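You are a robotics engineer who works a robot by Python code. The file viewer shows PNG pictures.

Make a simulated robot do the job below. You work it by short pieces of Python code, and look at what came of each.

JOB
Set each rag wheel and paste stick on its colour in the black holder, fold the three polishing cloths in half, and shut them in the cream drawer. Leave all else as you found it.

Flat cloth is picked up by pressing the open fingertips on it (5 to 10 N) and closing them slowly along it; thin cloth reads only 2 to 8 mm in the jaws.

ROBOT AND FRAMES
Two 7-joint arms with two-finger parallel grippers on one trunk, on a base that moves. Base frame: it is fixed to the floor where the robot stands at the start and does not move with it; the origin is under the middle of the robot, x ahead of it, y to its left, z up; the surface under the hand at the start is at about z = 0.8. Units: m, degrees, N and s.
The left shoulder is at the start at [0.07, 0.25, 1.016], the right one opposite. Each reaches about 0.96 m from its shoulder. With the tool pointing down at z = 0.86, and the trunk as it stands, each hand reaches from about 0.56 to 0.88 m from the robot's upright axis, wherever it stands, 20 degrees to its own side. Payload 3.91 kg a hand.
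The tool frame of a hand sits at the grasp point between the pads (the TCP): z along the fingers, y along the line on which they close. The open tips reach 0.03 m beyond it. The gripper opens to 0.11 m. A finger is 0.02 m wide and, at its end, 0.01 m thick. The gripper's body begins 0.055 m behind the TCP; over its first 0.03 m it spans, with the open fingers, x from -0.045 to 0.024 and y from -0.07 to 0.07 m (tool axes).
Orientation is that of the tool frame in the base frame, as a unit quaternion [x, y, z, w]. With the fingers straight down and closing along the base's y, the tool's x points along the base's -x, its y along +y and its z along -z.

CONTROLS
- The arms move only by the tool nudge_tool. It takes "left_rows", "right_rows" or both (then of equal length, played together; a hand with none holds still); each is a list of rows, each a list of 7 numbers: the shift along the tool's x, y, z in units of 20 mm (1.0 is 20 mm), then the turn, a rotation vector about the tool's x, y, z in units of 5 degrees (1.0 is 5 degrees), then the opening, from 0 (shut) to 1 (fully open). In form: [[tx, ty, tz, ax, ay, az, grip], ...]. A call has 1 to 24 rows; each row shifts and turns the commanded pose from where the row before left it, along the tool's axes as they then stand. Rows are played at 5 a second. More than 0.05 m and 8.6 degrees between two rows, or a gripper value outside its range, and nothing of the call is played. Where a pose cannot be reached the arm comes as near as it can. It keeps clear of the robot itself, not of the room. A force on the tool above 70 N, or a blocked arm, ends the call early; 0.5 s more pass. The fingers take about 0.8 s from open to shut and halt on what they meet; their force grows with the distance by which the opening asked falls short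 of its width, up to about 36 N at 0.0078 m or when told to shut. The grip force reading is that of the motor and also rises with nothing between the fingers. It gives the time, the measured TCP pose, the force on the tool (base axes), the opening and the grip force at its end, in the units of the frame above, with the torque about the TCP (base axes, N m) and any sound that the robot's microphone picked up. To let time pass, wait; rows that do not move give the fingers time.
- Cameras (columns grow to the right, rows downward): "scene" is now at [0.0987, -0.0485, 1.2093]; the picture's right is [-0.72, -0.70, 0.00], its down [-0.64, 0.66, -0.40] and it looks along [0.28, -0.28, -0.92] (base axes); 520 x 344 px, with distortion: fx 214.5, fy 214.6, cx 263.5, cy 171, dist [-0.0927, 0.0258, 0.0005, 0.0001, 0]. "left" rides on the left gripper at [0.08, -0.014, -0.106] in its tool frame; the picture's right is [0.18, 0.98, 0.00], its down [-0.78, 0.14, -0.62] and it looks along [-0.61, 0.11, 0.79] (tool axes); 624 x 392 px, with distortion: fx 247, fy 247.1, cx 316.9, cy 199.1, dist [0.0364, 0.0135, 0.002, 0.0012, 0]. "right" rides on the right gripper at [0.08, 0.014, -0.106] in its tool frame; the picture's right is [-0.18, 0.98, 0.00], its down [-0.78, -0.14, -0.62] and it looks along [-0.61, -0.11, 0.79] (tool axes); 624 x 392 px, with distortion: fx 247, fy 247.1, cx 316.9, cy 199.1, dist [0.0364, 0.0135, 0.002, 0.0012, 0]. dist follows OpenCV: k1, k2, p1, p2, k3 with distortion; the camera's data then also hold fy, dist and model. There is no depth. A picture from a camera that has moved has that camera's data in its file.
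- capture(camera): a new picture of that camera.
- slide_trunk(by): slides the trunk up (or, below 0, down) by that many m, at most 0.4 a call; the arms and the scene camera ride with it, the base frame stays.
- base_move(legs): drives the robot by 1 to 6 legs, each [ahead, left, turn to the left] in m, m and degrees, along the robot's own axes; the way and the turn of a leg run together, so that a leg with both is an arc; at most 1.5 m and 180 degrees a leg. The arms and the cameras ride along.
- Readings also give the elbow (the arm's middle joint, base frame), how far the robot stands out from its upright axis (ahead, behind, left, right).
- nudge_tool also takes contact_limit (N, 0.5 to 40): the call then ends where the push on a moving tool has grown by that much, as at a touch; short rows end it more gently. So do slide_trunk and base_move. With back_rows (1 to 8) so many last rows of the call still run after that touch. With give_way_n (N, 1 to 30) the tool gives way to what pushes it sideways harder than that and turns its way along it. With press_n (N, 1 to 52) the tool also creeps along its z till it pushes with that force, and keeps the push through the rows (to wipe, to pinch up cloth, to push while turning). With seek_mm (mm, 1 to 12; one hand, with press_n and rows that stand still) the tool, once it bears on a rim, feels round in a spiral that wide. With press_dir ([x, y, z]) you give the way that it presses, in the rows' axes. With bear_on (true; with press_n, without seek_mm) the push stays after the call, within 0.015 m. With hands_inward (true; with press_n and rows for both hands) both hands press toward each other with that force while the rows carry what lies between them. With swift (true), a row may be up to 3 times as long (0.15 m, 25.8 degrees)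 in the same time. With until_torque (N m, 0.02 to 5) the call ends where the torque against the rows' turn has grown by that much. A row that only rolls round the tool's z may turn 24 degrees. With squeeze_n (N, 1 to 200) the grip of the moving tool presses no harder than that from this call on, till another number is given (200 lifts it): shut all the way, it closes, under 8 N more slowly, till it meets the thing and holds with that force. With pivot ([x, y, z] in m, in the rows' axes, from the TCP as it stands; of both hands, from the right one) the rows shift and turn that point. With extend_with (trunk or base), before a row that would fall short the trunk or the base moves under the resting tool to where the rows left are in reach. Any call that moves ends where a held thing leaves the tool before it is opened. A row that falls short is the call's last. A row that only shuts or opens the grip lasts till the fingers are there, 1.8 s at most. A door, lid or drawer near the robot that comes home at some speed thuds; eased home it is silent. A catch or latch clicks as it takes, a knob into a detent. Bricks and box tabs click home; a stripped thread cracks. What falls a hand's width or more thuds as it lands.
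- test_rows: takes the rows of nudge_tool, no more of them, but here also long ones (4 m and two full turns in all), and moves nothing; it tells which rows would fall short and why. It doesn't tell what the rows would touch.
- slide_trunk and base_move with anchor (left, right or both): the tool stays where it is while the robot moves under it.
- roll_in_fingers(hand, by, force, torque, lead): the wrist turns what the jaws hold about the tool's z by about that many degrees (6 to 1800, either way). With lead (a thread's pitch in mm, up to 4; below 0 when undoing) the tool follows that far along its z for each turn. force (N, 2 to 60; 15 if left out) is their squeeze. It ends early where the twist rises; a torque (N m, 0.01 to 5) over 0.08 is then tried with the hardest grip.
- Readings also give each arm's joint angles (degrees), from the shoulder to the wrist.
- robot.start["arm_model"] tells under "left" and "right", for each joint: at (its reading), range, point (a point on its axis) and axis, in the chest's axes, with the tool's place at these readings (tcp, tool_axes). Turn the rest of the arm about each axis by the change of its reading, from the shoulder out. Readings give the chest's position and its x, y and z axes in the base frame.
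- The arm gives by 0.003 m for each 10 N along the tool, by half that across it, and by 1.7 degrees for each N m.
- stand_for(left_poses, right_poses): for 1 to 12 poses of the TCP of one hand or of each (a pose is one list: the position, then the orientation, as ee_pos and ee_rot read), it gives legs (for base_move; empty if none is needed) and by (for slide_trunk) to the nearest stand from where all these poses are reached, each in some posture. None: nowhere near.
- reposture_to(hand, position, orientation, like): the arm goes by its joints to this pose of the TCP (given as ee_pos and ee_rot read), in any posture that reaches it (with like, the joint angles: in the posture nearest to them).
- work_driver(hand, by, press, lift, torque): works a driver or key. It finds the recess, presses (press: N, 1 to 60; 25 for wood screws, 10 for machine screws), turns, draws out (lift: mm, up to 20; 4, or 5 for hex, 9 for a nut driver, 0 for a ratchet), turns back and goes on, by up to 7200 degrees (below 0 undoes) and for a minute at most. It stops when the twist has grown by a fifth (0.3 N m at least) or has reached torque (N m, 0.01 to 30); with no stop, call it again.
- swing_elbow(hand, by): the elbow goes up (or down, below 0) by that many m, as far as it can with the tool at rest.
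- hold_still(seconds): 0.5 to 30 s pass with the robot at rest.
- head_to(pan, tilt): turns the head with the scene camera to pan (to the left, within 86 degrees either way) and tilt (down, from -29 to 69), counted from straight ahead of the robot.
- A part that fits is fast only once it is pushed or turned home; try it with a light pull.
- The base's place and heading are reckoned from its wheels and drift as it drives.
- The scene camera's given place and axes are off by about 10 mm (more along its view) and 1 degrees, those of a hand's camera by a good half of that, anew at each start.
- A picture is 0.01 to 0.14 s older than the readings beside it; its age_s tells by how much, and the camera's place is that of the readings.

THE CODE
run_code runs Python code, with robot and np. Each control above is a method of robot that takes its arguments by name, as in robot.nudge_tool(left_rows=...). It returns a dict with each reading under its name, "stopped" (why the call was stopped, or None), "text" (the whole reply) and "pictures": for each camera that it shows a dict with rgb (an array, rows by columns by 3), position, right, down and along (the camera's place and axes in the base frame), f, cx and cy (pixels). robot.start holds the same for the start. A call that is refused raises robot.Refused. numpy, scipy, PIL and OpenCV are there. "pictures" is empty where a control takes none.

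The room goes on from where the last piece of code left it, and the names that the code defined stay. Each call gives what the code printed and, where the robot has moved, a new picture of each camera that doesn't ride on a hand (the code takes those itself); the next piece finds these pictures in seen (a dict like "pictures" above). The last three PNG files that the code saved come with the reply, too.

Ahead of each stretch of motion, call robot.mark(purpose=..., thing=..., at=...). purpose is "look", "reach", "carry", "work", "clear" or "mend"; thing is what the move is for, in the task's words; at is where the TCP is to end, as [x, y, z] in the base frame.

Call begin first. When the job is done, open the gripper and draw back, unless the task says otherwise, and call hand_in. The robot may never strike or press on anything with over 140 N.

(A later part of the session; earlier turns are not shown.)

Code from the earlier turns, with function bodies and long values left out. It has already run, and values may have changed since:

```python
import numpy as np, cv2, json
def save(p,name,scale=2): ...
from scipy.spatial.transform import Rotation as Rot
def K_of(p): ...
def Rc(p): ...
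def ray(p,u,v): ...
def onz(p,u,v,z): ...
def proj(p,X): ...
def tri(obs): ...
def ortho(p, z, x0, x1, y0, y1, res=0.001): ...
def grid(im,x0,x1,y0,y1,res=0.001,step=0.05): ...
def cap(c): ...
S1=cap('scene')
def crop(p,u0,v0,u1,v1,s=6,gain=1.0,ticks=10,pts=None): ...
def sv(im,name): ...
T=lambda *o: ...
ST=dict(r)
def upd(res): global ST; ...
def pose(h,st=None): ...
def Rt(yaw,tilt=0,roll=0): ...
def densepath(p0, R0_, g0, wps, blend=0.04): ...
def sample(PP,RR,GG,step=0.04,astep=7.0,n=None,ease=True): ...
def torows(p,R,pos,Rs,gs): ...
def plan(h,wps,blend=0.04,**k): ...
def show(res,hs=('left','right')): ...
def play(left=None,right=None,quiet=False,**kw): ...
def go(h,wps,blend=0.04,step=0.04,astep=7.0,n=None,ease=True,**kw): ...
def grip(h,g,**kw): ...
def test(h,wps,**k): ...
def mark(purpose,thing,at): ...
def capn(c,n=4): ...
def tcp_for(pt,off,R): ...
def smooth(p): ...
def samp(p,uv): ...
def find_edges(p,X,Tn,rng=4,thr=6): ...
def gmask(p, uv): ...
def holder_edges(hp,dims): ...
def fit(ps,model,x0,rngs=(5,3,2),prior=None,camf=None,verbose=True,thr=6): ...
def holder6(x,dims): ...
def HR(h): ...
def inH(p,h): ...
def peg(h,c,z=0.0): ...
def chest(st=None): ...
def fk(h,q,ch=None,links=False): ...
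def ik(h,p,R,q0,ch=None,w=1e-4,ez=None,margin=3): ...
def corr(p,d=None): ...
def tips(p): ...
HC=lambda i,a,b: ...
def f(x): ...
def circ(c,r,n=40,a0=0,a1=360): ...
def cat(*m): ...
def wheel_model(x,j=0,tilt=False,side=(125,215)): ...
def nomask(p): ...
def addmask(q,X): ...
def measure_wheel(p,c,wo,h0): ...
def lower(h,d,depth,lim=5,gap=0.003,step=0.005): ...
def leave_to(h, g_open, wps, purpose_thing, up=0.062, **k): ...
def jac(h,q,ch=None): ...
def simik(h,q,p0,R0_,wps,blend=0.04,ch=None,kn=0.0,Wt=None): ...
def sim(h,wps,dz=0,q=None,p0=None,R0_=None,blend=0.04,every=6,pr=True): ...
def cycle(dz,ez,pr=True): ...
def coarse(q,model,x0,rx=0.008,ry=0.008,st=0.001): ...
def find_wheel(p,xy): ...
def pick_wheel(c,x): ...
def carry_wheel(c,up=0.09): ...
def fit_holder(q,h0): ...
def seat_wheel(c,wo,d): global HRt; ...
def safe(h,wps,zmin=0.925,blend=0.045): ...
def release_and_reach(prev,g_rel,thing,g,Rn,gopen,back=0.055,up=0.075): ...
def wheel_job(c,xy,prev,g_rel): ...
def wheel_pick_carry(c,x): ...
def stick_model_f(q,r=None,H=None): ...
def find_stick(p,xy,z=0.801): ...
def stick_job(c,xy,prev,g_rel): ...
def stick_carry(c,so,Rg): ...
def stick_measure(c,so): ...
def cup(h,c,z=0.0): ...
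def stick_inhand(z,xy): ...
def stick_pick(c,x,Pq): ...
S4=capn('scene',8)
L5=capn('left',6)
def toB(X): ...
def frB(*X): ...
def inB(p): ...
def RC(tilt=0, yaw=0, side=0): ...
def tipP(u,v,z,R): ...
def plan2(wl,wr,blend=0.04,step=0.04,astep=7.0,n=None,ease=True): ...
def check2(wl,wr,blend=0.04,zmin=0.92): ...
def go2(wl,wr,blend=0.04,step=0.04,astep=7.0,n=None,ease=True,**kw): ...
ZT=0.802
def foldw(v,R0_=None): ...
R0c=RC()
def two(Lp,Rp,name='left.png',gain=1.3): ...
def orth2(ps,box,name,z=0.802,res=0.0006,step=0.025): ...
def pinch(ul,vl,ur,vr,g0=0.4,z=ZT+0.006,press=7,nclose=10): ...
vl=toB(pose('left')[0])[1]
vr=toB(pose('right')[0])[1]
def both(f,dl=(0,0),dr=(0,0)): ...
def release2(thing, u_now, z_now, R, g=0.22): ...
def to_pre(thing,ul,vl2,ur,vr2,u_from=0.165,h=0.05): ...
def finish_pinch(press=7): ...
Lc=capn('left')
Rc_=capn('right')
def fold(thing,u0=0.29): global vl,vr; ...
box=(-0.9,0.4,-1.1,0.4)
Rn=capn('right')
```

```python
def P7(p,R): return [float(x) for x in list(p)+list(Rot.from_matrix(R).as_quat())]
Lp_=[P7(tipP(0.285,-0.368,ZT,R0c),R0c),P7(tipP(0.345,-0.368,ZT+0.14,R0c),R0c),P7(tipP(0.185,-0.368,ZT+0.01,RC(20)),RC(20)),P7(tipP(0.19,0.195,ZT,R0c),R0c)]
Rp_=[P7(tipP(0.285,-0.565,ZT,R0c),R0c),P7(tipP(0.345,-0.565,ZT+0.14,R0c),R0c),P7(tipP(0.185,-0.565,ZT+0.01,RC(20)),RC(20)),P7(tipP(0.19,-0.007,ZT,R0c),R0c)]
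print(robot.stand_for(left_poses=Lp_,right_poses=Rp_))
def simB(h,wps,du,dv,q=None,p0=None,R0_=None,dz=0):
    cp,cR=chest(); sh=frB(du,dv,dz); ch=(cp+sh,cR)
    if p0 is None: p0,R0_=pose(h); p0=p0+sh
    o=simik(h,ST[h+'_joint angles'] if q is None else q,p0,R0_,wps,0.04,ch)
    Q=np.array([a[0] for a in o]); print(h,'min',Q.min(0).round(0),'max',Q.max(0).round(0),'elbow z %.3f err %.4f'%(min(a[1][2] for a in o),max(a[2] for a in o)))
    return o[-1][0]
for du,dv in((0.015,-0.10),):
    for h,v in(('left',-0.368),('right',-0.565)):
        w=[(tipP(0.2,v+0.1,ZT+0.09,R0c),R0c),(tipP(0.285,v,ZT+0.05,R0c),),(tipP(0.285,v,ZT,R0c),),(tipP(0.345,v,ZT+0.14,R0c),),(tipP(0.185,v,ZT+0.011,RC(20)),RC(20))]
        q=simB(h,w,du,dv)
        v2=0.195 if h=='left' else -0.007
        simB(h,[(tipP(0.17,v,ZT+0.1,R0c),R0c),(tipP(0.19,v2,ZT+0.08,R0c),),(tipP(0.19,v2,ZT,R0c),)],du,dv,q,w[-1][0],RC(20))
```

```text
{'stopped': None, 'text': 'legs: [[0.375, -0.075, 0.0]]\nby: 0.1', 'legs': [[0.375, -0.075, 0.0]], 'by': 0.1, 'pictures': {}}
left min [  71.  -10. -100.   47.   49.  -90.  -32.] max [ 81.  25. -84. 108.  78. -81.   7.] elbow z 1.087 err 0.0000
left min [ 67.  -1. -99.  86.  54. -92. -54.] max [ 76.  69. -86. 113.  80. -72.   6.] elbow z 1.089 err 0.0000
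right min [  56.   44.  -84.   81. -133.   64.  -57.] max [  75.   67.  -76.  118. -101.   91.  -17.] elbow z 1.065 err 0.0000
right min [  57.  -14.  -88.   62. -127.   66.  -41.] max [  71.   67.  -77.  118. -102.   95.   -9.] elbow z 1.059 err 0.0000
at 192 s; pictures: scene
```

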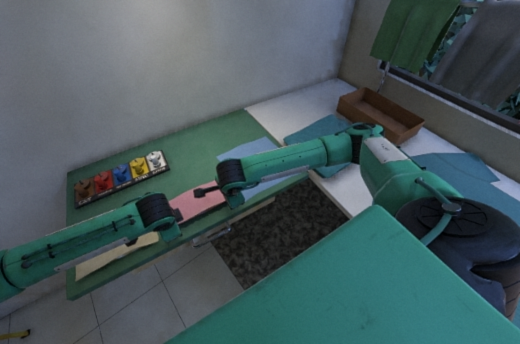

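```python
release2("pink polishing cloth",0.185,ZT+0.011,RC(20))
wl,wr=both([(0.165,ZT+0.05,RC(17),0.28),(0.185,ZT+0.085,RC(10),0.35)])
go2(wl,wr,quiet=True)
Lr=capn('left');Rr=capn('right'); two(Lr,Rr)
mark("reach","blue polishing cloth",tipP(0.284,-0.368,ZT,R0c))
res=upd(robot.base_move(legs=[[0.0,-0.10,0.0]])); print(res['stopped'],res['robot x, y, heading'],toB(list(res['robot x, y, heading'][:2])+[0]))
wl=[(tipP(0.27,-0.35,ZT+0.08,R0c),R0c,0.4),(tipP(0.284,-0.366,ZT+0.05,R0c),)]
wr=[(tipP(0.27,-0.55,ZT+0.08,R0c),R0c,0.4),(tipP(0.282,-0.565,ZT+0.05,R0c),)]
assert check2(wl,wr)
go2(wl,wr)
Lc=capn('left');Rc_=capn('right')
orth2([Lc,Rc_],(0.1,0.48,-0.66,-0.26),'right.png')
```

```text
None [-0.3982, -0.1416, -12.6] [-0.3585 -0.2238  0.    ]
left sim end [ 75.  -8. -88.  55.  75. -85. -27.] elbow [ 0.0972 -0.0463  1.1116] min z 1.112 err 0.0000
right sim end [  67.   49.  -77.   86. -104.   85.  -54.] elbow [-0.03   -0.7637  1.1124] min z 1.097 err 0.0000
every row is in reach
t 198.8 stopped=None
 left p=[ 0.1988 -0.4181  0.8817] z=[ 0.003  0.003 -1.   ] y=[ 0.977 -0.211  0.003] F=[0.1, 0.3, -0.7] Tq=[-0.04, 0.01, 0.01] w=0.0429 gf=0.0 q=[74.7, -7.3, -87.3, 55.4, 74.6, -85.1, -26.6]
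 right p=[ 0.1532 -0.6123  0.8818] z=[ 0.     0.003 -1.   ] y=[ 0.977 -0.214 -0.   ] F=[-0.1, 0.4, 0.1] Tq=[-0.06, 0.01, 0.01] w=0.0441 gf=0.1 q=[67.0, 49.4, -76.3, 86.8, -104.7, 85.0, -53.9]
  * left joints allow a turn about the tool's z of: [140.0, -200.0]
  * right joints allow a turn about the tool's z of: [230.0, -120.0]
at 199 s; pictures: scene, left.png, right.png
```

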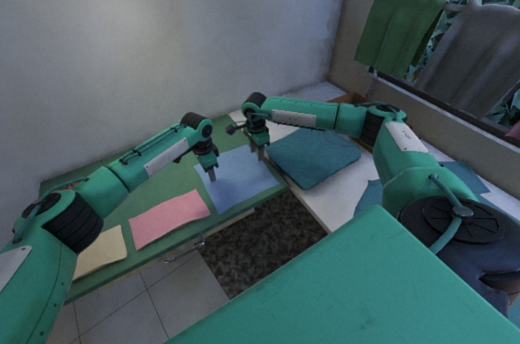

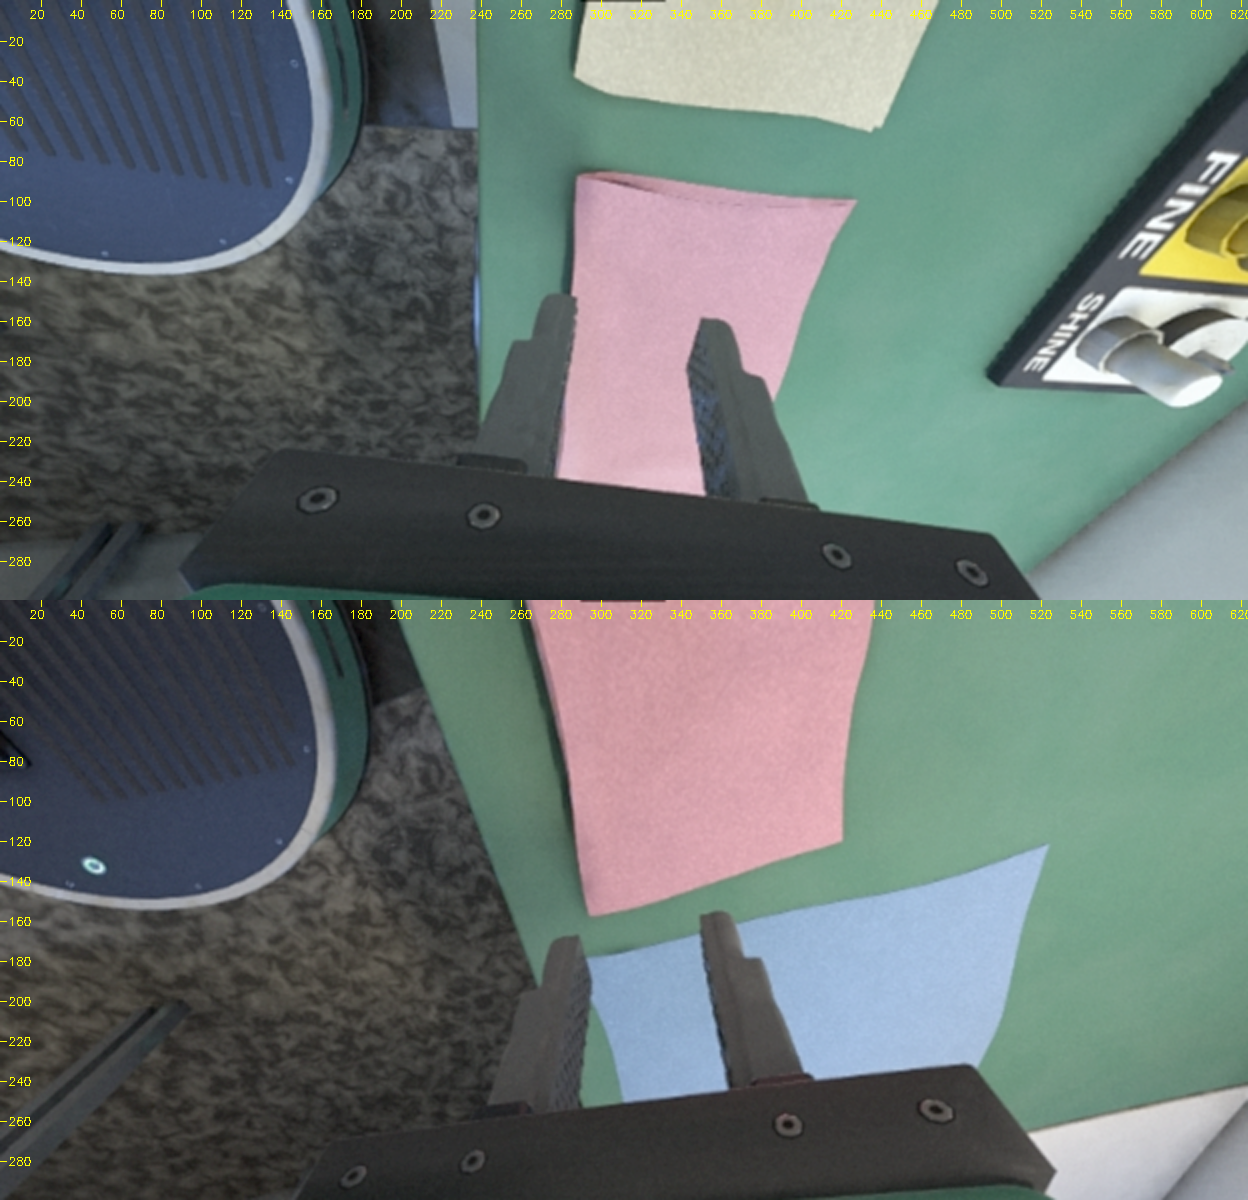

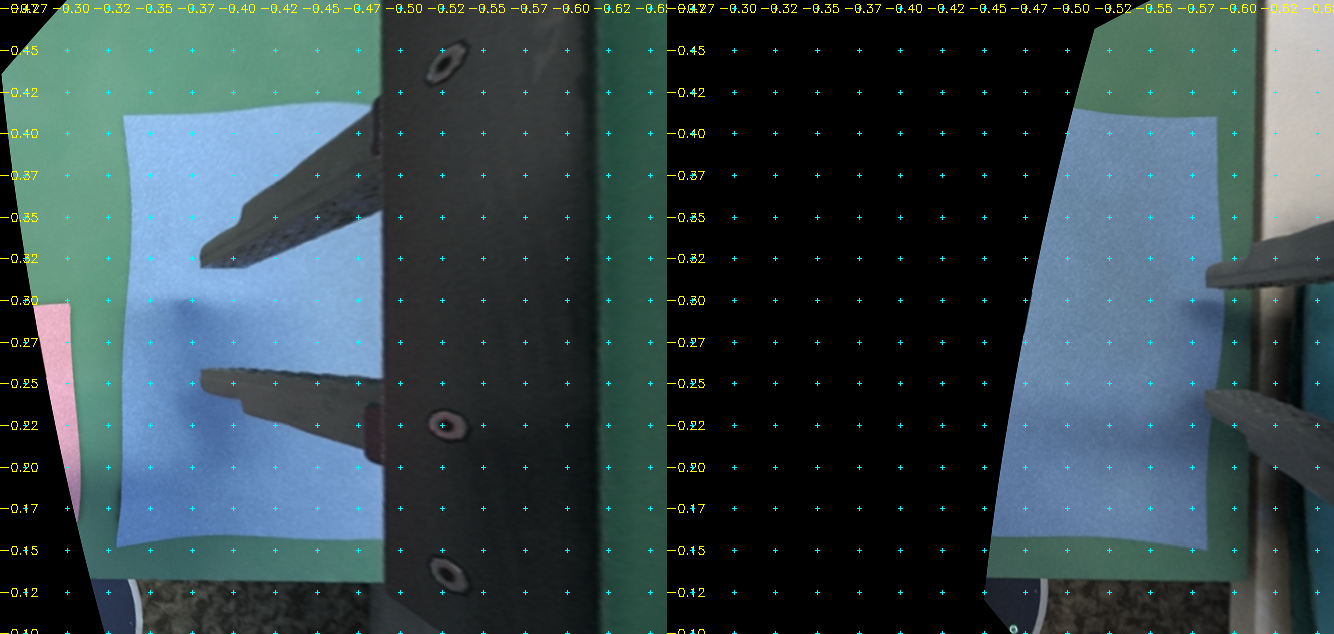

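```python
res=pinch(0.2845,-0.361,0.282,-0.567)
if res['stopped'] and 'left the tool' in res['stopped']: res=finish_pinch()
Lc=capn('left');Rc_=capn('right'); two(Lc,Rc_)
orth2([Lc,Rc_],(0.1,0.48,-0.66,-0.26),'right.png')
```

```text
t 206.2 stopped=None
 left p=[ 0.1997 -0.4148  0.8319] z=[ 0.002  0.001 -1.   ] y=[ 0.976 -0.219  0.001] F=[0.4, 0.6, 7.4] Tq=[0.0, 0.01, 0.0] w=0.0020 gf=36.2 q=[70.6, -8.3, -88.2, 51.1, 71.9, -81.5, -29.6]
 right p=[ 0.1533 -0.6148  0.8334] z=[-0.002 -0.004 -1.   ] y=[ 0.976 -0.218 -0.001] F=[-2.1, 0.4, 6.2] Tq=[-0.06, 0.09, 0.0] w=0.0020 gf=35.8 q=[63.6, 47.7, -77.5, 83.1, -106.9, 80.6, -55.1]
  * left_mean force: [0.35, 0.15, 6.25]
  * right_mean force: [-1.2, 0.48, 6.39]
  * left joints allow a turn about the tool's z of: [140.0, -210.0]
  * right joints allow a turn about the tool's z of: [230.0, -110.0]
at 206 s; pictures: scene, left.png, right.png
```

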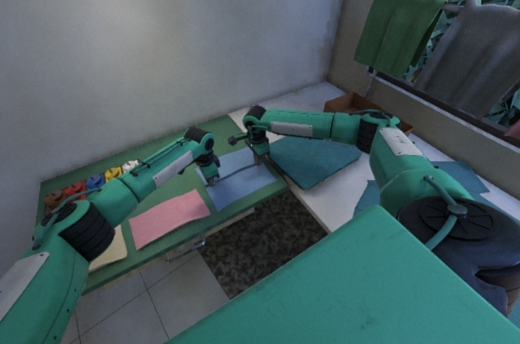

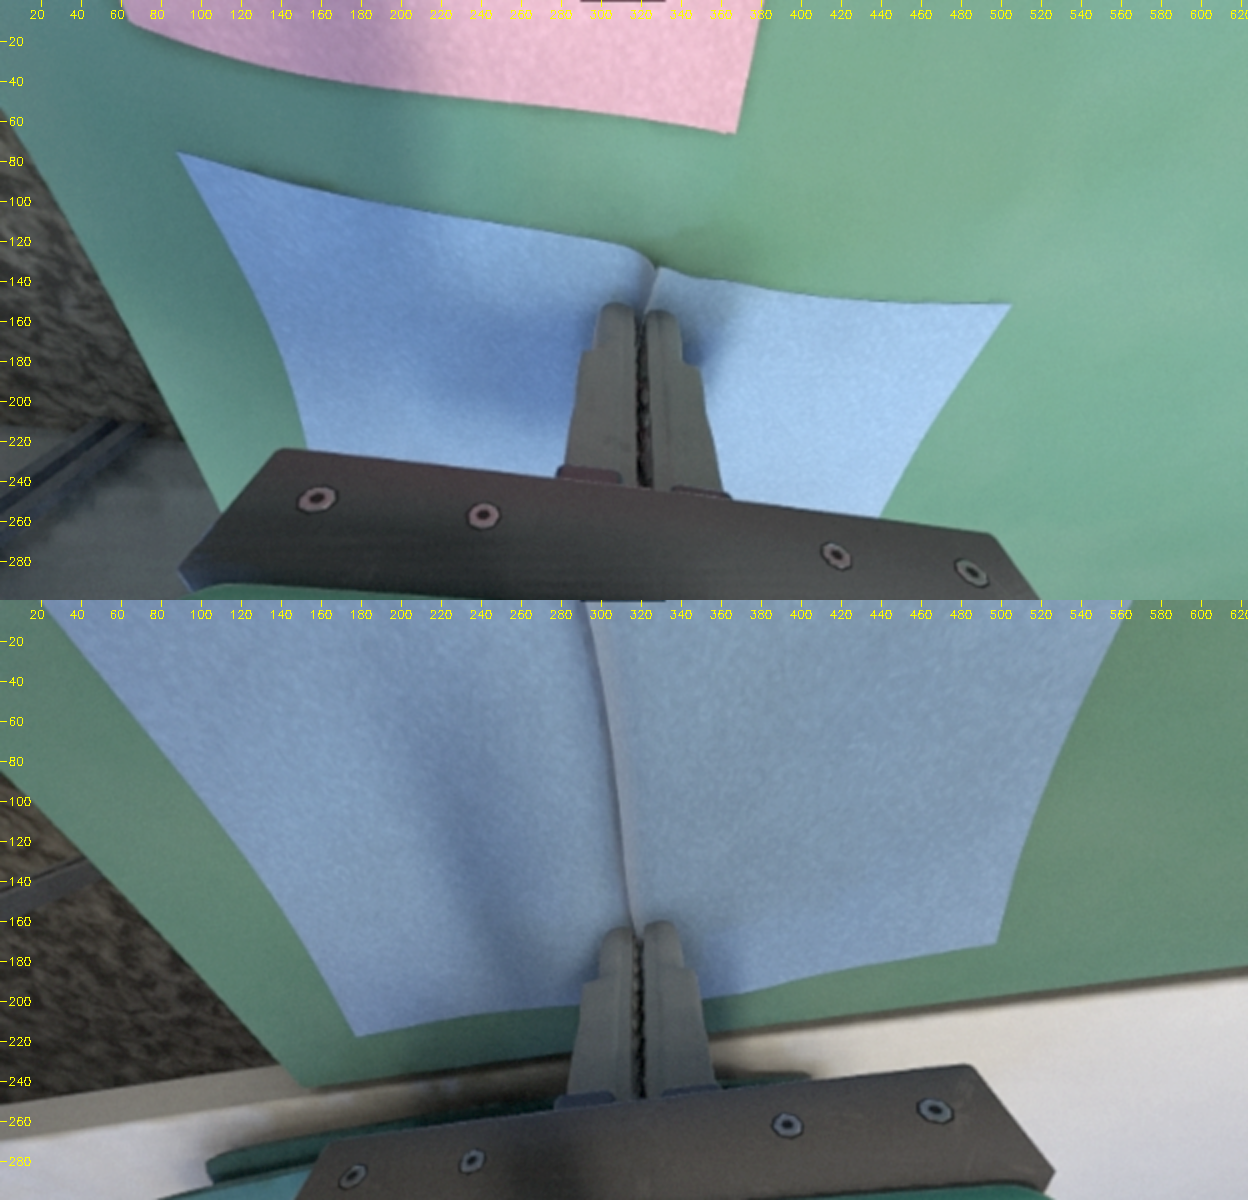

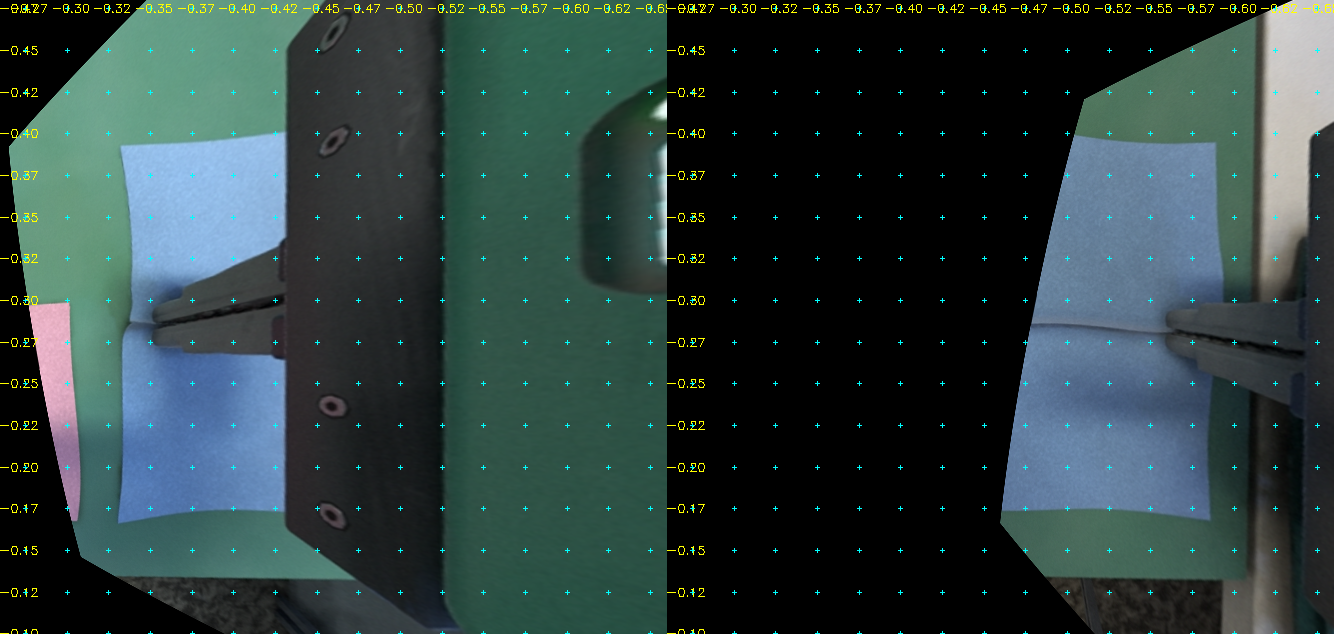

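```python
vl=toB(pose('left')[0])[1]+0.008; vr=toB(pose('right')[0])[1]+0.008
mark("work","blue polishing cloth",tipP(0.185,vl,ZT+0.011,RC(20)))
wl,wr=both([(0.288,ZT+0.07,R0c,0),(0.345,ZT+0.14,R0c,0)])
assert check2(wl,wr)
res=go2(wl,wr,blend=0.05,step=0.018)
two(capn('left'),capn('right'),'right.png')
assert not res['stopped'] and min(res['left_grip_width'],res['right_grip_width'])>0.001
wl,wr=both([(0.297,ZT+0.098,RC(6),0),(0.185,ZT+0.011,RC(18),0)])
assert check2(wl,wr)
res=go2(wl,wr,blend=0.05,step=0.015)
two(capn('left'),capn('right'))
```

```text
left sim end [ 82. -11. -82.  41.  78. -91. -38.] elbow [ 0.1006 -0.0731  1.1652] min z 1.088 err 0.0000
right sim end [  76.   42.  -74.   75. -102.   94.  -60.] elbow [ 0.015  -0.7283  1.1461] min z 1.095 err 0.0000
every row is in reach
t 209.1 stopped=None
 left p=[ 0.2625 -0.4193  0.9679] z=[-0.007 -0.003 -1.   ] y=[ 0.977 -0.214 -0.007] F=[0.3, -0.2, -0.8] Tq=[-0.02, 0.03, 0.0] w=0.0020 gf=35.9 q=[82.0, -10.8, -81.9, 41.9, 78.0, -90.2, -37.5]
 right p=[ 0.2178 -0.6208  0.9686] z=[ 0.003  0.003 -1.   ] y=[ 0.977 -0.214  0.003] F=[0.0, 0.4, -0.2] Tq=[-0.03, -0.02, 0.0] w=0.0020 gf=36.0 q=[75.9, 42.5, -73.8, 75.2, -101.8, 93.2, -59.4]
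  * left joints allow a turn about the tool's z of: [130.0, -210.0]
  * right joints allow a turn about the tool's z of: [230.0, -110.0]
left sim end [ 71.   1. -97.  88.  53. -83.   2.] elbow [0.0952 0.0131 1.0794] min z 1.079 err 0.0000
right sim end [  55.   65.  -79.  115. -127.   67.  -35.] elbow [-0.1266 -0.8269  1.1089] min z 1.109 err 0.0000
every row is in reach
t 214.9 stopped=None
 left p=[ 0.095  -0.3833  0.8407] z=[ 0.304 -0.062 -0.951] y=[ 0.93 -0.2   0.31] F=[0.0, -0.9, -1.0] Tq=[0.0, 0.0, 0.0] w=0.0020 gf=35.9 q=[70.1, 1.0, -96.5, 87.9, 51.9, -83.2, 2.0]
 right p=[ 0.051  -0.5847  0.8419] z=[ 0.298 -0.067 -0.952] y=[ 0.931 -0.202  0.305] F=[-0.2, 0.9, -0.2] Tq=[0.04, -0.03, 0.0] w=0.0020 gf=36.0 q=[54.6, 64.2, -77.8, 114.5, -127.2, 67.6, -35.0]
  * left joints allow a turn about the tool's z of: [180.0, -210.0]
  * right joints allow a turn about the tool's z of: [250.0, -140.0]
at 215 s; pictures: scene, right.png, left.png
```

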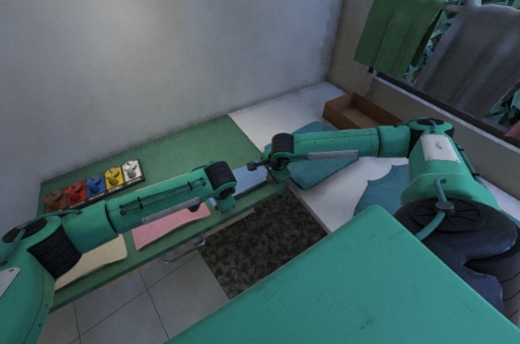

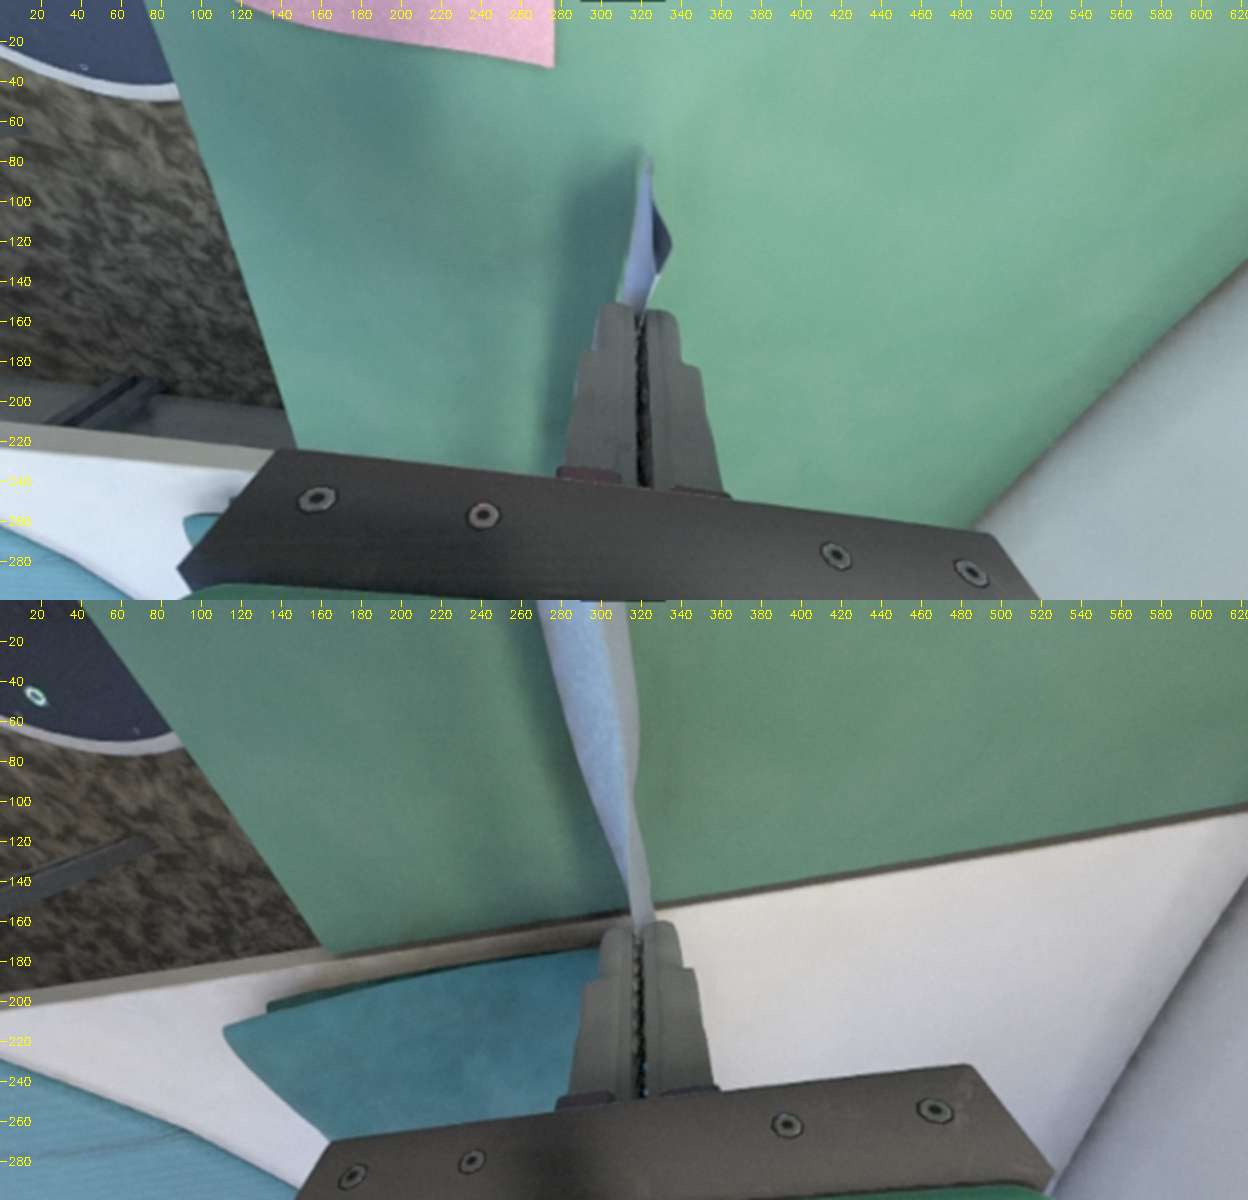

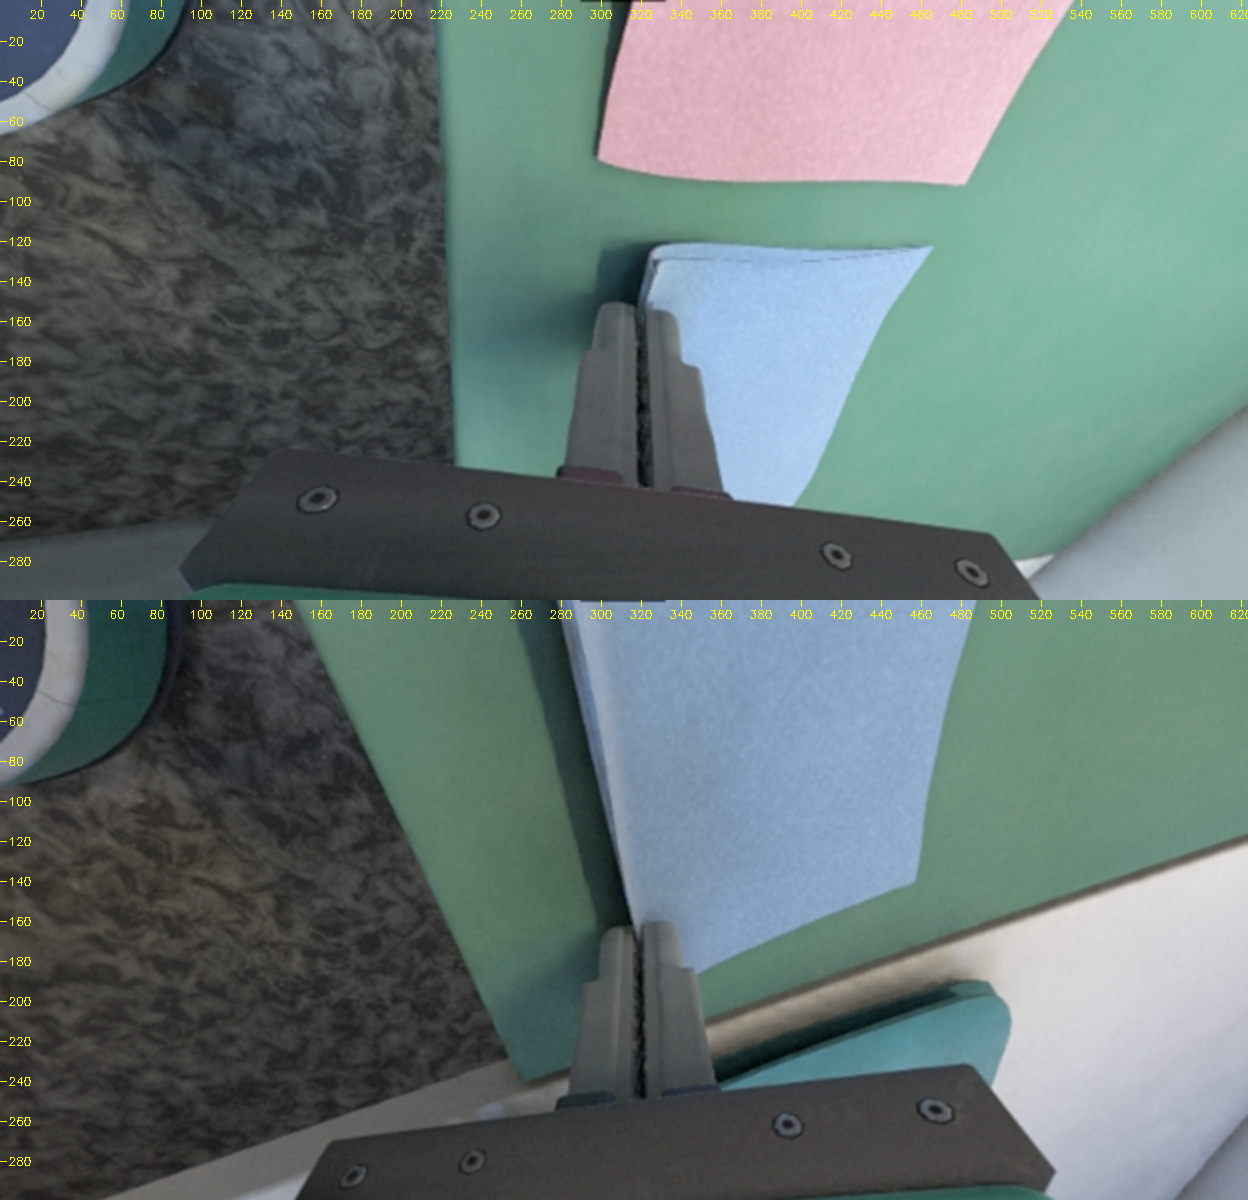

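```python
release2("blue polishing cloth",0.185,ZT+0.011,RC(18))
def barP(u,v,z,R,d=0.014): return frB(u,v,z)-d*R[:,2]
HU,HV,HZ=0.127,-0.186,0.72
RH=RC(62)
pre=barP(HU,HV,HZ,RH)-0.055*RH[:,2]
wl=[(tipP(0.16,vl,ZT+0.05,RC(20)),RC(20),0.3),(tipP(0.07,HV-0.04,ZT+0.045,RC(45)),RC(45),0.36),(pre,RH,0.36)]
wr=[(tipP(0.165,vr,ZT+0.05,RC(15)),RC(15),0.3),(tipP(0.18,vr,ZT+0.07,RC(5)),RC(5),0.33)]
print(check2(wl,wr,zmin=0.85))
wfull=wl+[(barP(HU,HV,HZ,RH),RH),(barP(HU-0.06,HV,HZ,RC(58)),RC(58)),(barP(HU-0.29,HV,HZ,RC(10)),RC(10))]
sim('left',wfull,every=8); test('left',wfull)
```

```text
left sim end [  64.   11. -133.  112.   -6. -103.   41.] elbow [0.0655 0.0895 1.0265] min z 1.027 err 0.0000
right sim end [  63.   62.  -75.  111. -109.   83.  -42.] elbow [-0.1029 -0.8187  1.124 ] min z 1.113 err 0.0000
every row is in reach
True
    [ 72.   1. -97.  91.  53. -85.   4.] [ 0.0963 -0.0066  1.0836] 0.0
    [  73.    5. -100.  105.   46.  -90.   14.] [0.1056 0.0191 1.0948] 0.0
    [  73.    9. -106.  117.   33.  -96.   23.] [0.1087 0.0502 1.0909] 0.0
    [  71.   12. -117.  125.   17. -103.   31.] [0.1054 0.0701 1.0771] 0.0
    [  67.   12. -127.  119.    2. -103.   37.] [0.0944 0.0743 1.0494] 0.0
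    [  64.   12. -133.  109.   -6.  -99.   41.] [0.0847 0.0748 1.0294] 0.0
    [  62.   11. -133.  110.   -5. -100.   41.] [0.0773 0.0751 1.0157] 0.0
    [  60.   13. -131.  117.    2.  -99.   40.] [0.0727 0.0844 1.0074] 0.0
    [  58.   14. -128.  122.   10.  -98.   39.] [0.0654 0.0926 0.9958] 0.0
    [  55.   14. -126.  126.   18.  -96.   38.] [0.0553 0.0995 0.9812] 0.0
    [  52.   15. -124.  129.   26.  -93.   38.] [0.0426 0.1058 0.9647] 0.0
end [  52.   15. -123.  129.   27.  -93.   38.] [0.0408 0.1066 0.9625] min elbow z 0.963 max err 0.0000
every row is in reach
at 216 s; pictures: scene
```

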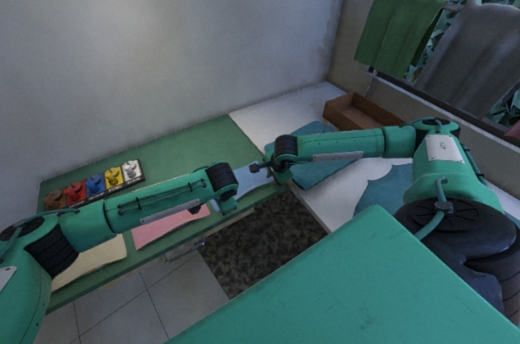

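```python
mark("reach","cream drawer",barP(HU,HV,HZ,RH))
res=go2(wl,wr,blend=0.04)
Lh=capn('left',6); Rw=capn('right'); Sh=capn('scene',6)
q=inB(Lh)
sv(crop(Lh,0,0,624,300,2,1.4,20,pts=proj(q,[[HU,v,HZ] for v in np.linspace(-0.25,-0.122,9)])),'left.png')
sv(crop(Rw,0,0,624,300,2,1.3,20),'right.png')
```

```text
t 218.3 stopped=None
 left p=[ 0.0241 -0.1962  0.7519] z=[ 0.861 -0.191 -0.471] y=[ 0.46  -0.102  0.882] F=[-0.1, 0.2, -0.8] Tq=[-0.04, -0.11, -0.02] w=0.0402 gf=0.0 q=[58.7, 15.3, -127.1, 112.0, -12.0, -101.5, 34.1]
 right p=[ 0.0523 -0.5847  0.9019] z=[ 0.086 -0.024 -0.996] y=[ 0.972 -0.218  0.089] F=[-0.3, 0.4, -0.4] Tq=[-0.06, -0.03, 0.0] w=0.0347 gf=0.0 q=[63.6, 62.3, -76.2, 111.6, -109.0, 82.2, -41.1]
  * left joints allow a turn about the tool's z of: [230.0, -220.0]
  * right joints allow a turn about the tool's z of: [220.0, -130.0]
at 218 s; pictures: scene, left.png, right.png
```

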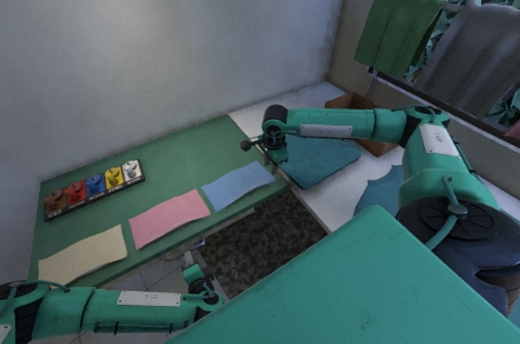

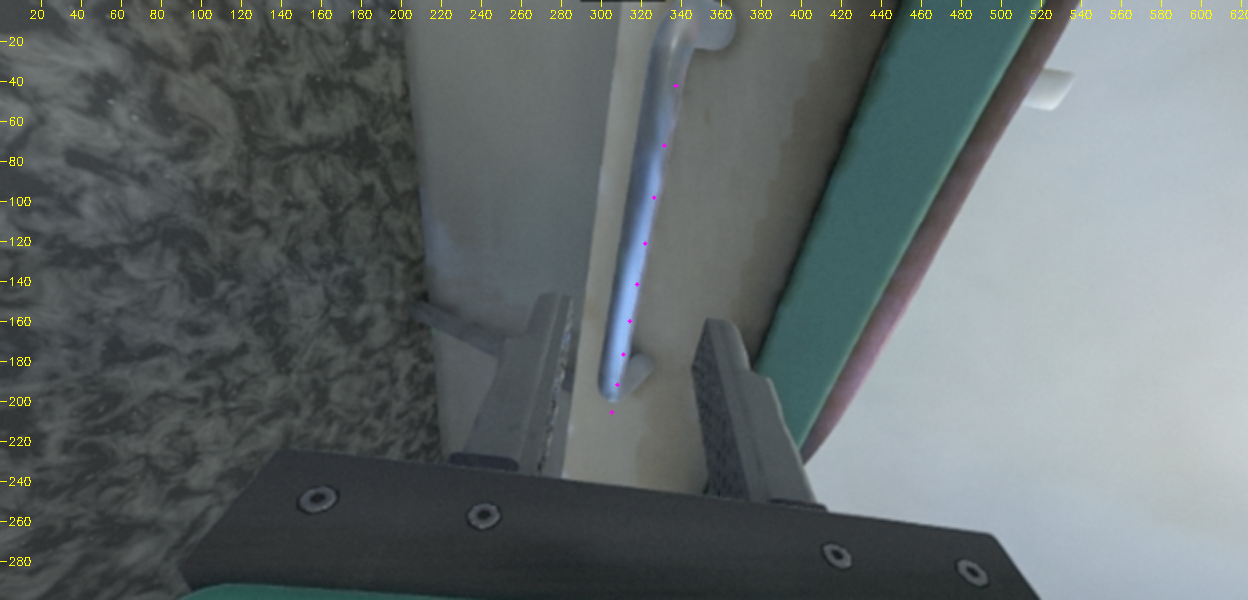

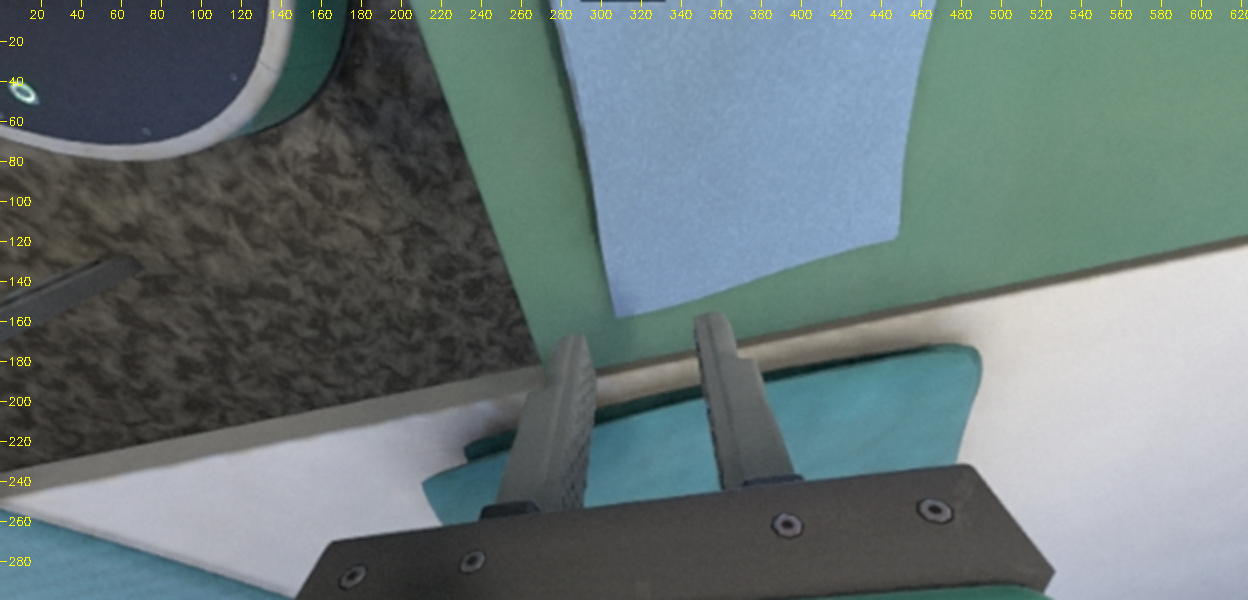

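```python
A=inB(Lh);B=inB(L5)
print('right end');T((A,305,194),(B,109.5,67))
print('left end');T((A,337,14),(B,175.5,66))
def onu(p,u_,v_,uu):
    d=ray(p,u_,v_);o=p['position'];return o+d*(uu-o[0])/d[0]
for uu in(0.122,0.127,0.132): print(uu,onu(A,318.5,110,uu), 'dia',np.linalg.norm(onu(A,311.5,110,uu)-onu(A,325.5,112,uu)))
print('post feet',onu(A,320,183,0.165),onu(A,355,12,0.165))
print('front bottom',onu(A,298,100,0.165),'bench edge',onu(A,412,100,0.134),onu(A,455,100,0.134))
sv(crop(Lh,270,0,400,230,4,1.6,10),'left.png')
```

```text
right end
[ 0.1316 -0.2436  0.7161] [array([0.2, 1.9]), array([1.3, 0.3])]
left end
[ 0.1295 -0.112   0.7172] [array([1.8, 6.2]), array([ 1.4, -0.6])]
0.122 [ 0.122  -0.1616  0.7181] dia 0.010819137163742843
0.127 [ 0.127  -0.1634  0.7158] dia 0.011165607268331499
0.132 [ 0.132  -0.1652  0.7136] dia 0.011512077372920156
post feet [ 0.165  -0.2472  0.715 ] [ 0.165  -0.1071  0.7122]
front bottom [ 0.165  -0.1748  0.6771] bench edge [ 0.134  -0.1411  0.7725] [ 0.134  -0.1349  0.7944]
at 218 s; pictures: left.png
```

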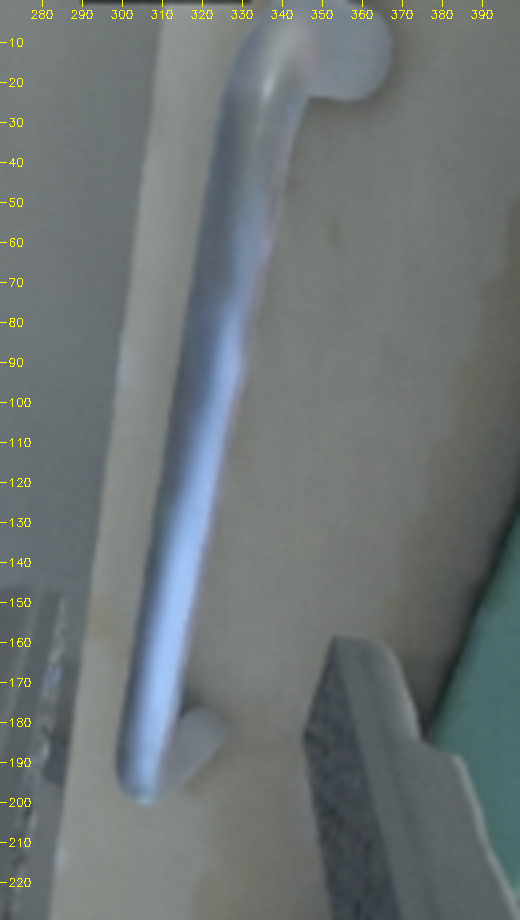

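```python
HU,HV,HZ=0.128,-0.179,0.7155
def barP(u,v,z,R,d=0.016): return frB(u,v,z)-d*R[:,2]
def barD(D,t): return (barP(HU-D,HV+0.007*D,HZ,RC(t)),RC(t))
go('left',[barD(0,62)+(0.3,)],step=0.02)
res=grip('left',0.0,squeeze_n=25)
Lg=capn('left'); sv(crop(Lg,200,0,460,260,3,1.5,20),'right.png')
assert 0.007<res['left_grip_width']<0.015
mark("work","cream drawer",barD(0.28,12)[0])
res=go('left',[barD(0.04,61),barD(0.15,40)],step=0.014,blend=0.01)
Lg=capn('left'); sv(crop(Lg,0,0,624,300,2,1.4,20),'left.png')
```

```text
t 219.5 stopped=None
 left p=[ 0.0729 -0.199   0.7232] z=[ 0.863 -0.19  -0.468] y=[ 0.457 -0.099  0.884] F=[0.0, 0.1, -0.8] Tq=[-0.04, -0.09, -0.02] w=0.0331 gf=0.0 q=[55.9, 18.6, -122.1, 104.3, -15.2, -91.8, 31.2]
  * left joints allow a turn about the tool's z of: [230.0, -220.0]
t 220.8 stopped=None
 left p=[ 0.0734 -0.1992  0.7241] z=[ 0.864 -0.19  -0.467] y=[ 0.457 -0.097  0.884] F=[1.6, -0.7, 1.4] Tq=[-0.09, -0.13, -0.05] w=0.0117 gf=21.6 q=[55.9, 18.5, -121.9, 104.3, -15.1, -91.9, 31.1]
  * left_mean force: [0.39, 0.4, 0.98]
  * right_mean force: [-0.25, 0.2, -0.25]
  * left joints allow a turn about the tool's z of: [230.0, -220.0]
t 223.6 stopped=None
 left p=[-0.069  -0.1671  0.7304] z=[ 0.636 -0.14  -0.759] y=[ 0.742 -0.16   0.651] F=[4.5, 1.6, 9.7] Tq=[-0.16, -0.31, -0.01] w=0.0121 gf=22.5 q=[49.7, 20.1, -120.4, 120.9, -2.1, -99.2, 28.5]
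  * left joints allow a turn about the tool's z of: [230.0, -230.0]
at 224 s; pictures: scene, right.png, left.png
```

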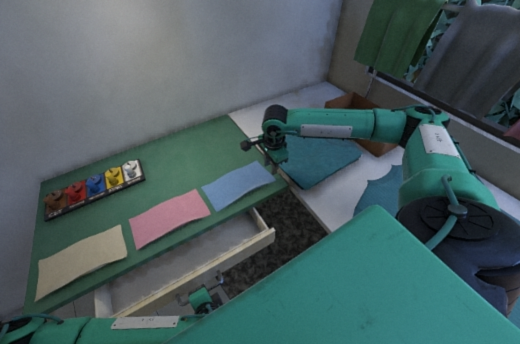

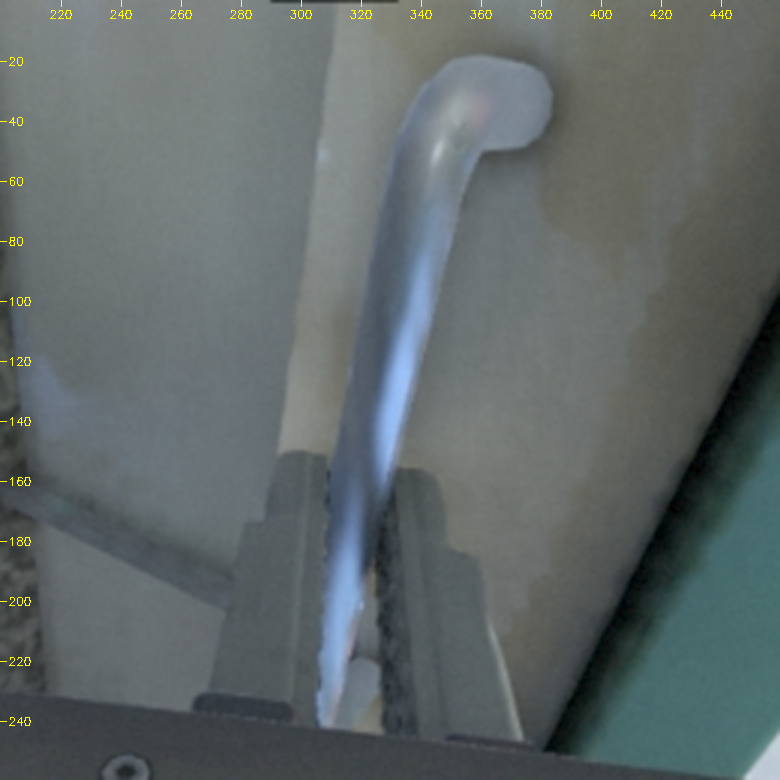

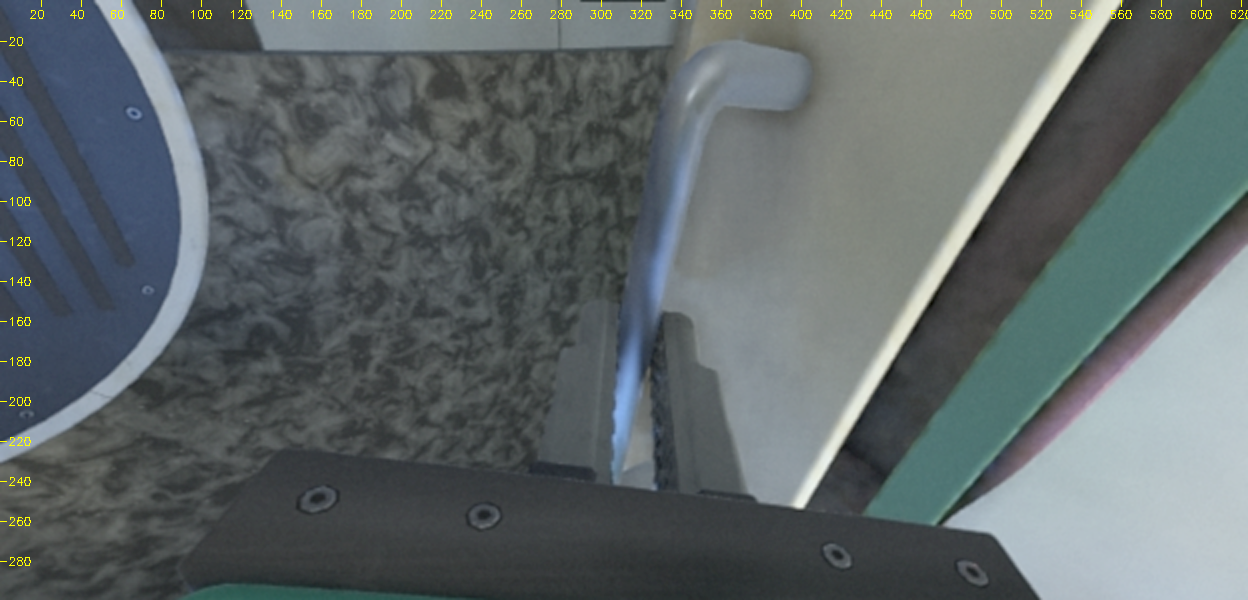

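```python
print('panel top',onu(inB(Lg),458,150,0.013))
HZ=0.7172
w=[barD(0.29,12)]
test('left',w)
res=go('left',w,step=0.012,contact_limit=14)
p,R=pose('left'); print('D',HU-toB(p+0.016*R[:,2])[0],toB(p+0.016*R[:,2]))
Lg=capn('left'); sv(crop(Lg,0,0,624,300,2,1.4,20),'left.png')
Sd=capn('scene',6); sv(crop(Sd,20,150,340,344,4,1.5,20),'scene.png')
```

```text
panel top [ 0.013  -0.1383  0.7693]
every row is in reach
t 229.4 stopped=None
 left p=[-0.1993 -0.1373  0.7327] z=[ 0.202 -0.044 -0.978] y=[ 0.956 -0.209  0.207] F=[3.7, -1.5, 2.2] Tq=[-0.17, -0.15, 0.22] w=0.0117 gf=22.3 q=[41.6, 21.3, -115.5, 129.4, 18.2, -97.4, 27.7]
  * left joints allow a turn about the tool's z of: [240.0, -240.0]
D 0.2898635006791214 [-0.1619 -0.1769  0.717 ]
at 229 s; pictures: scene, left.png, scene.png
```

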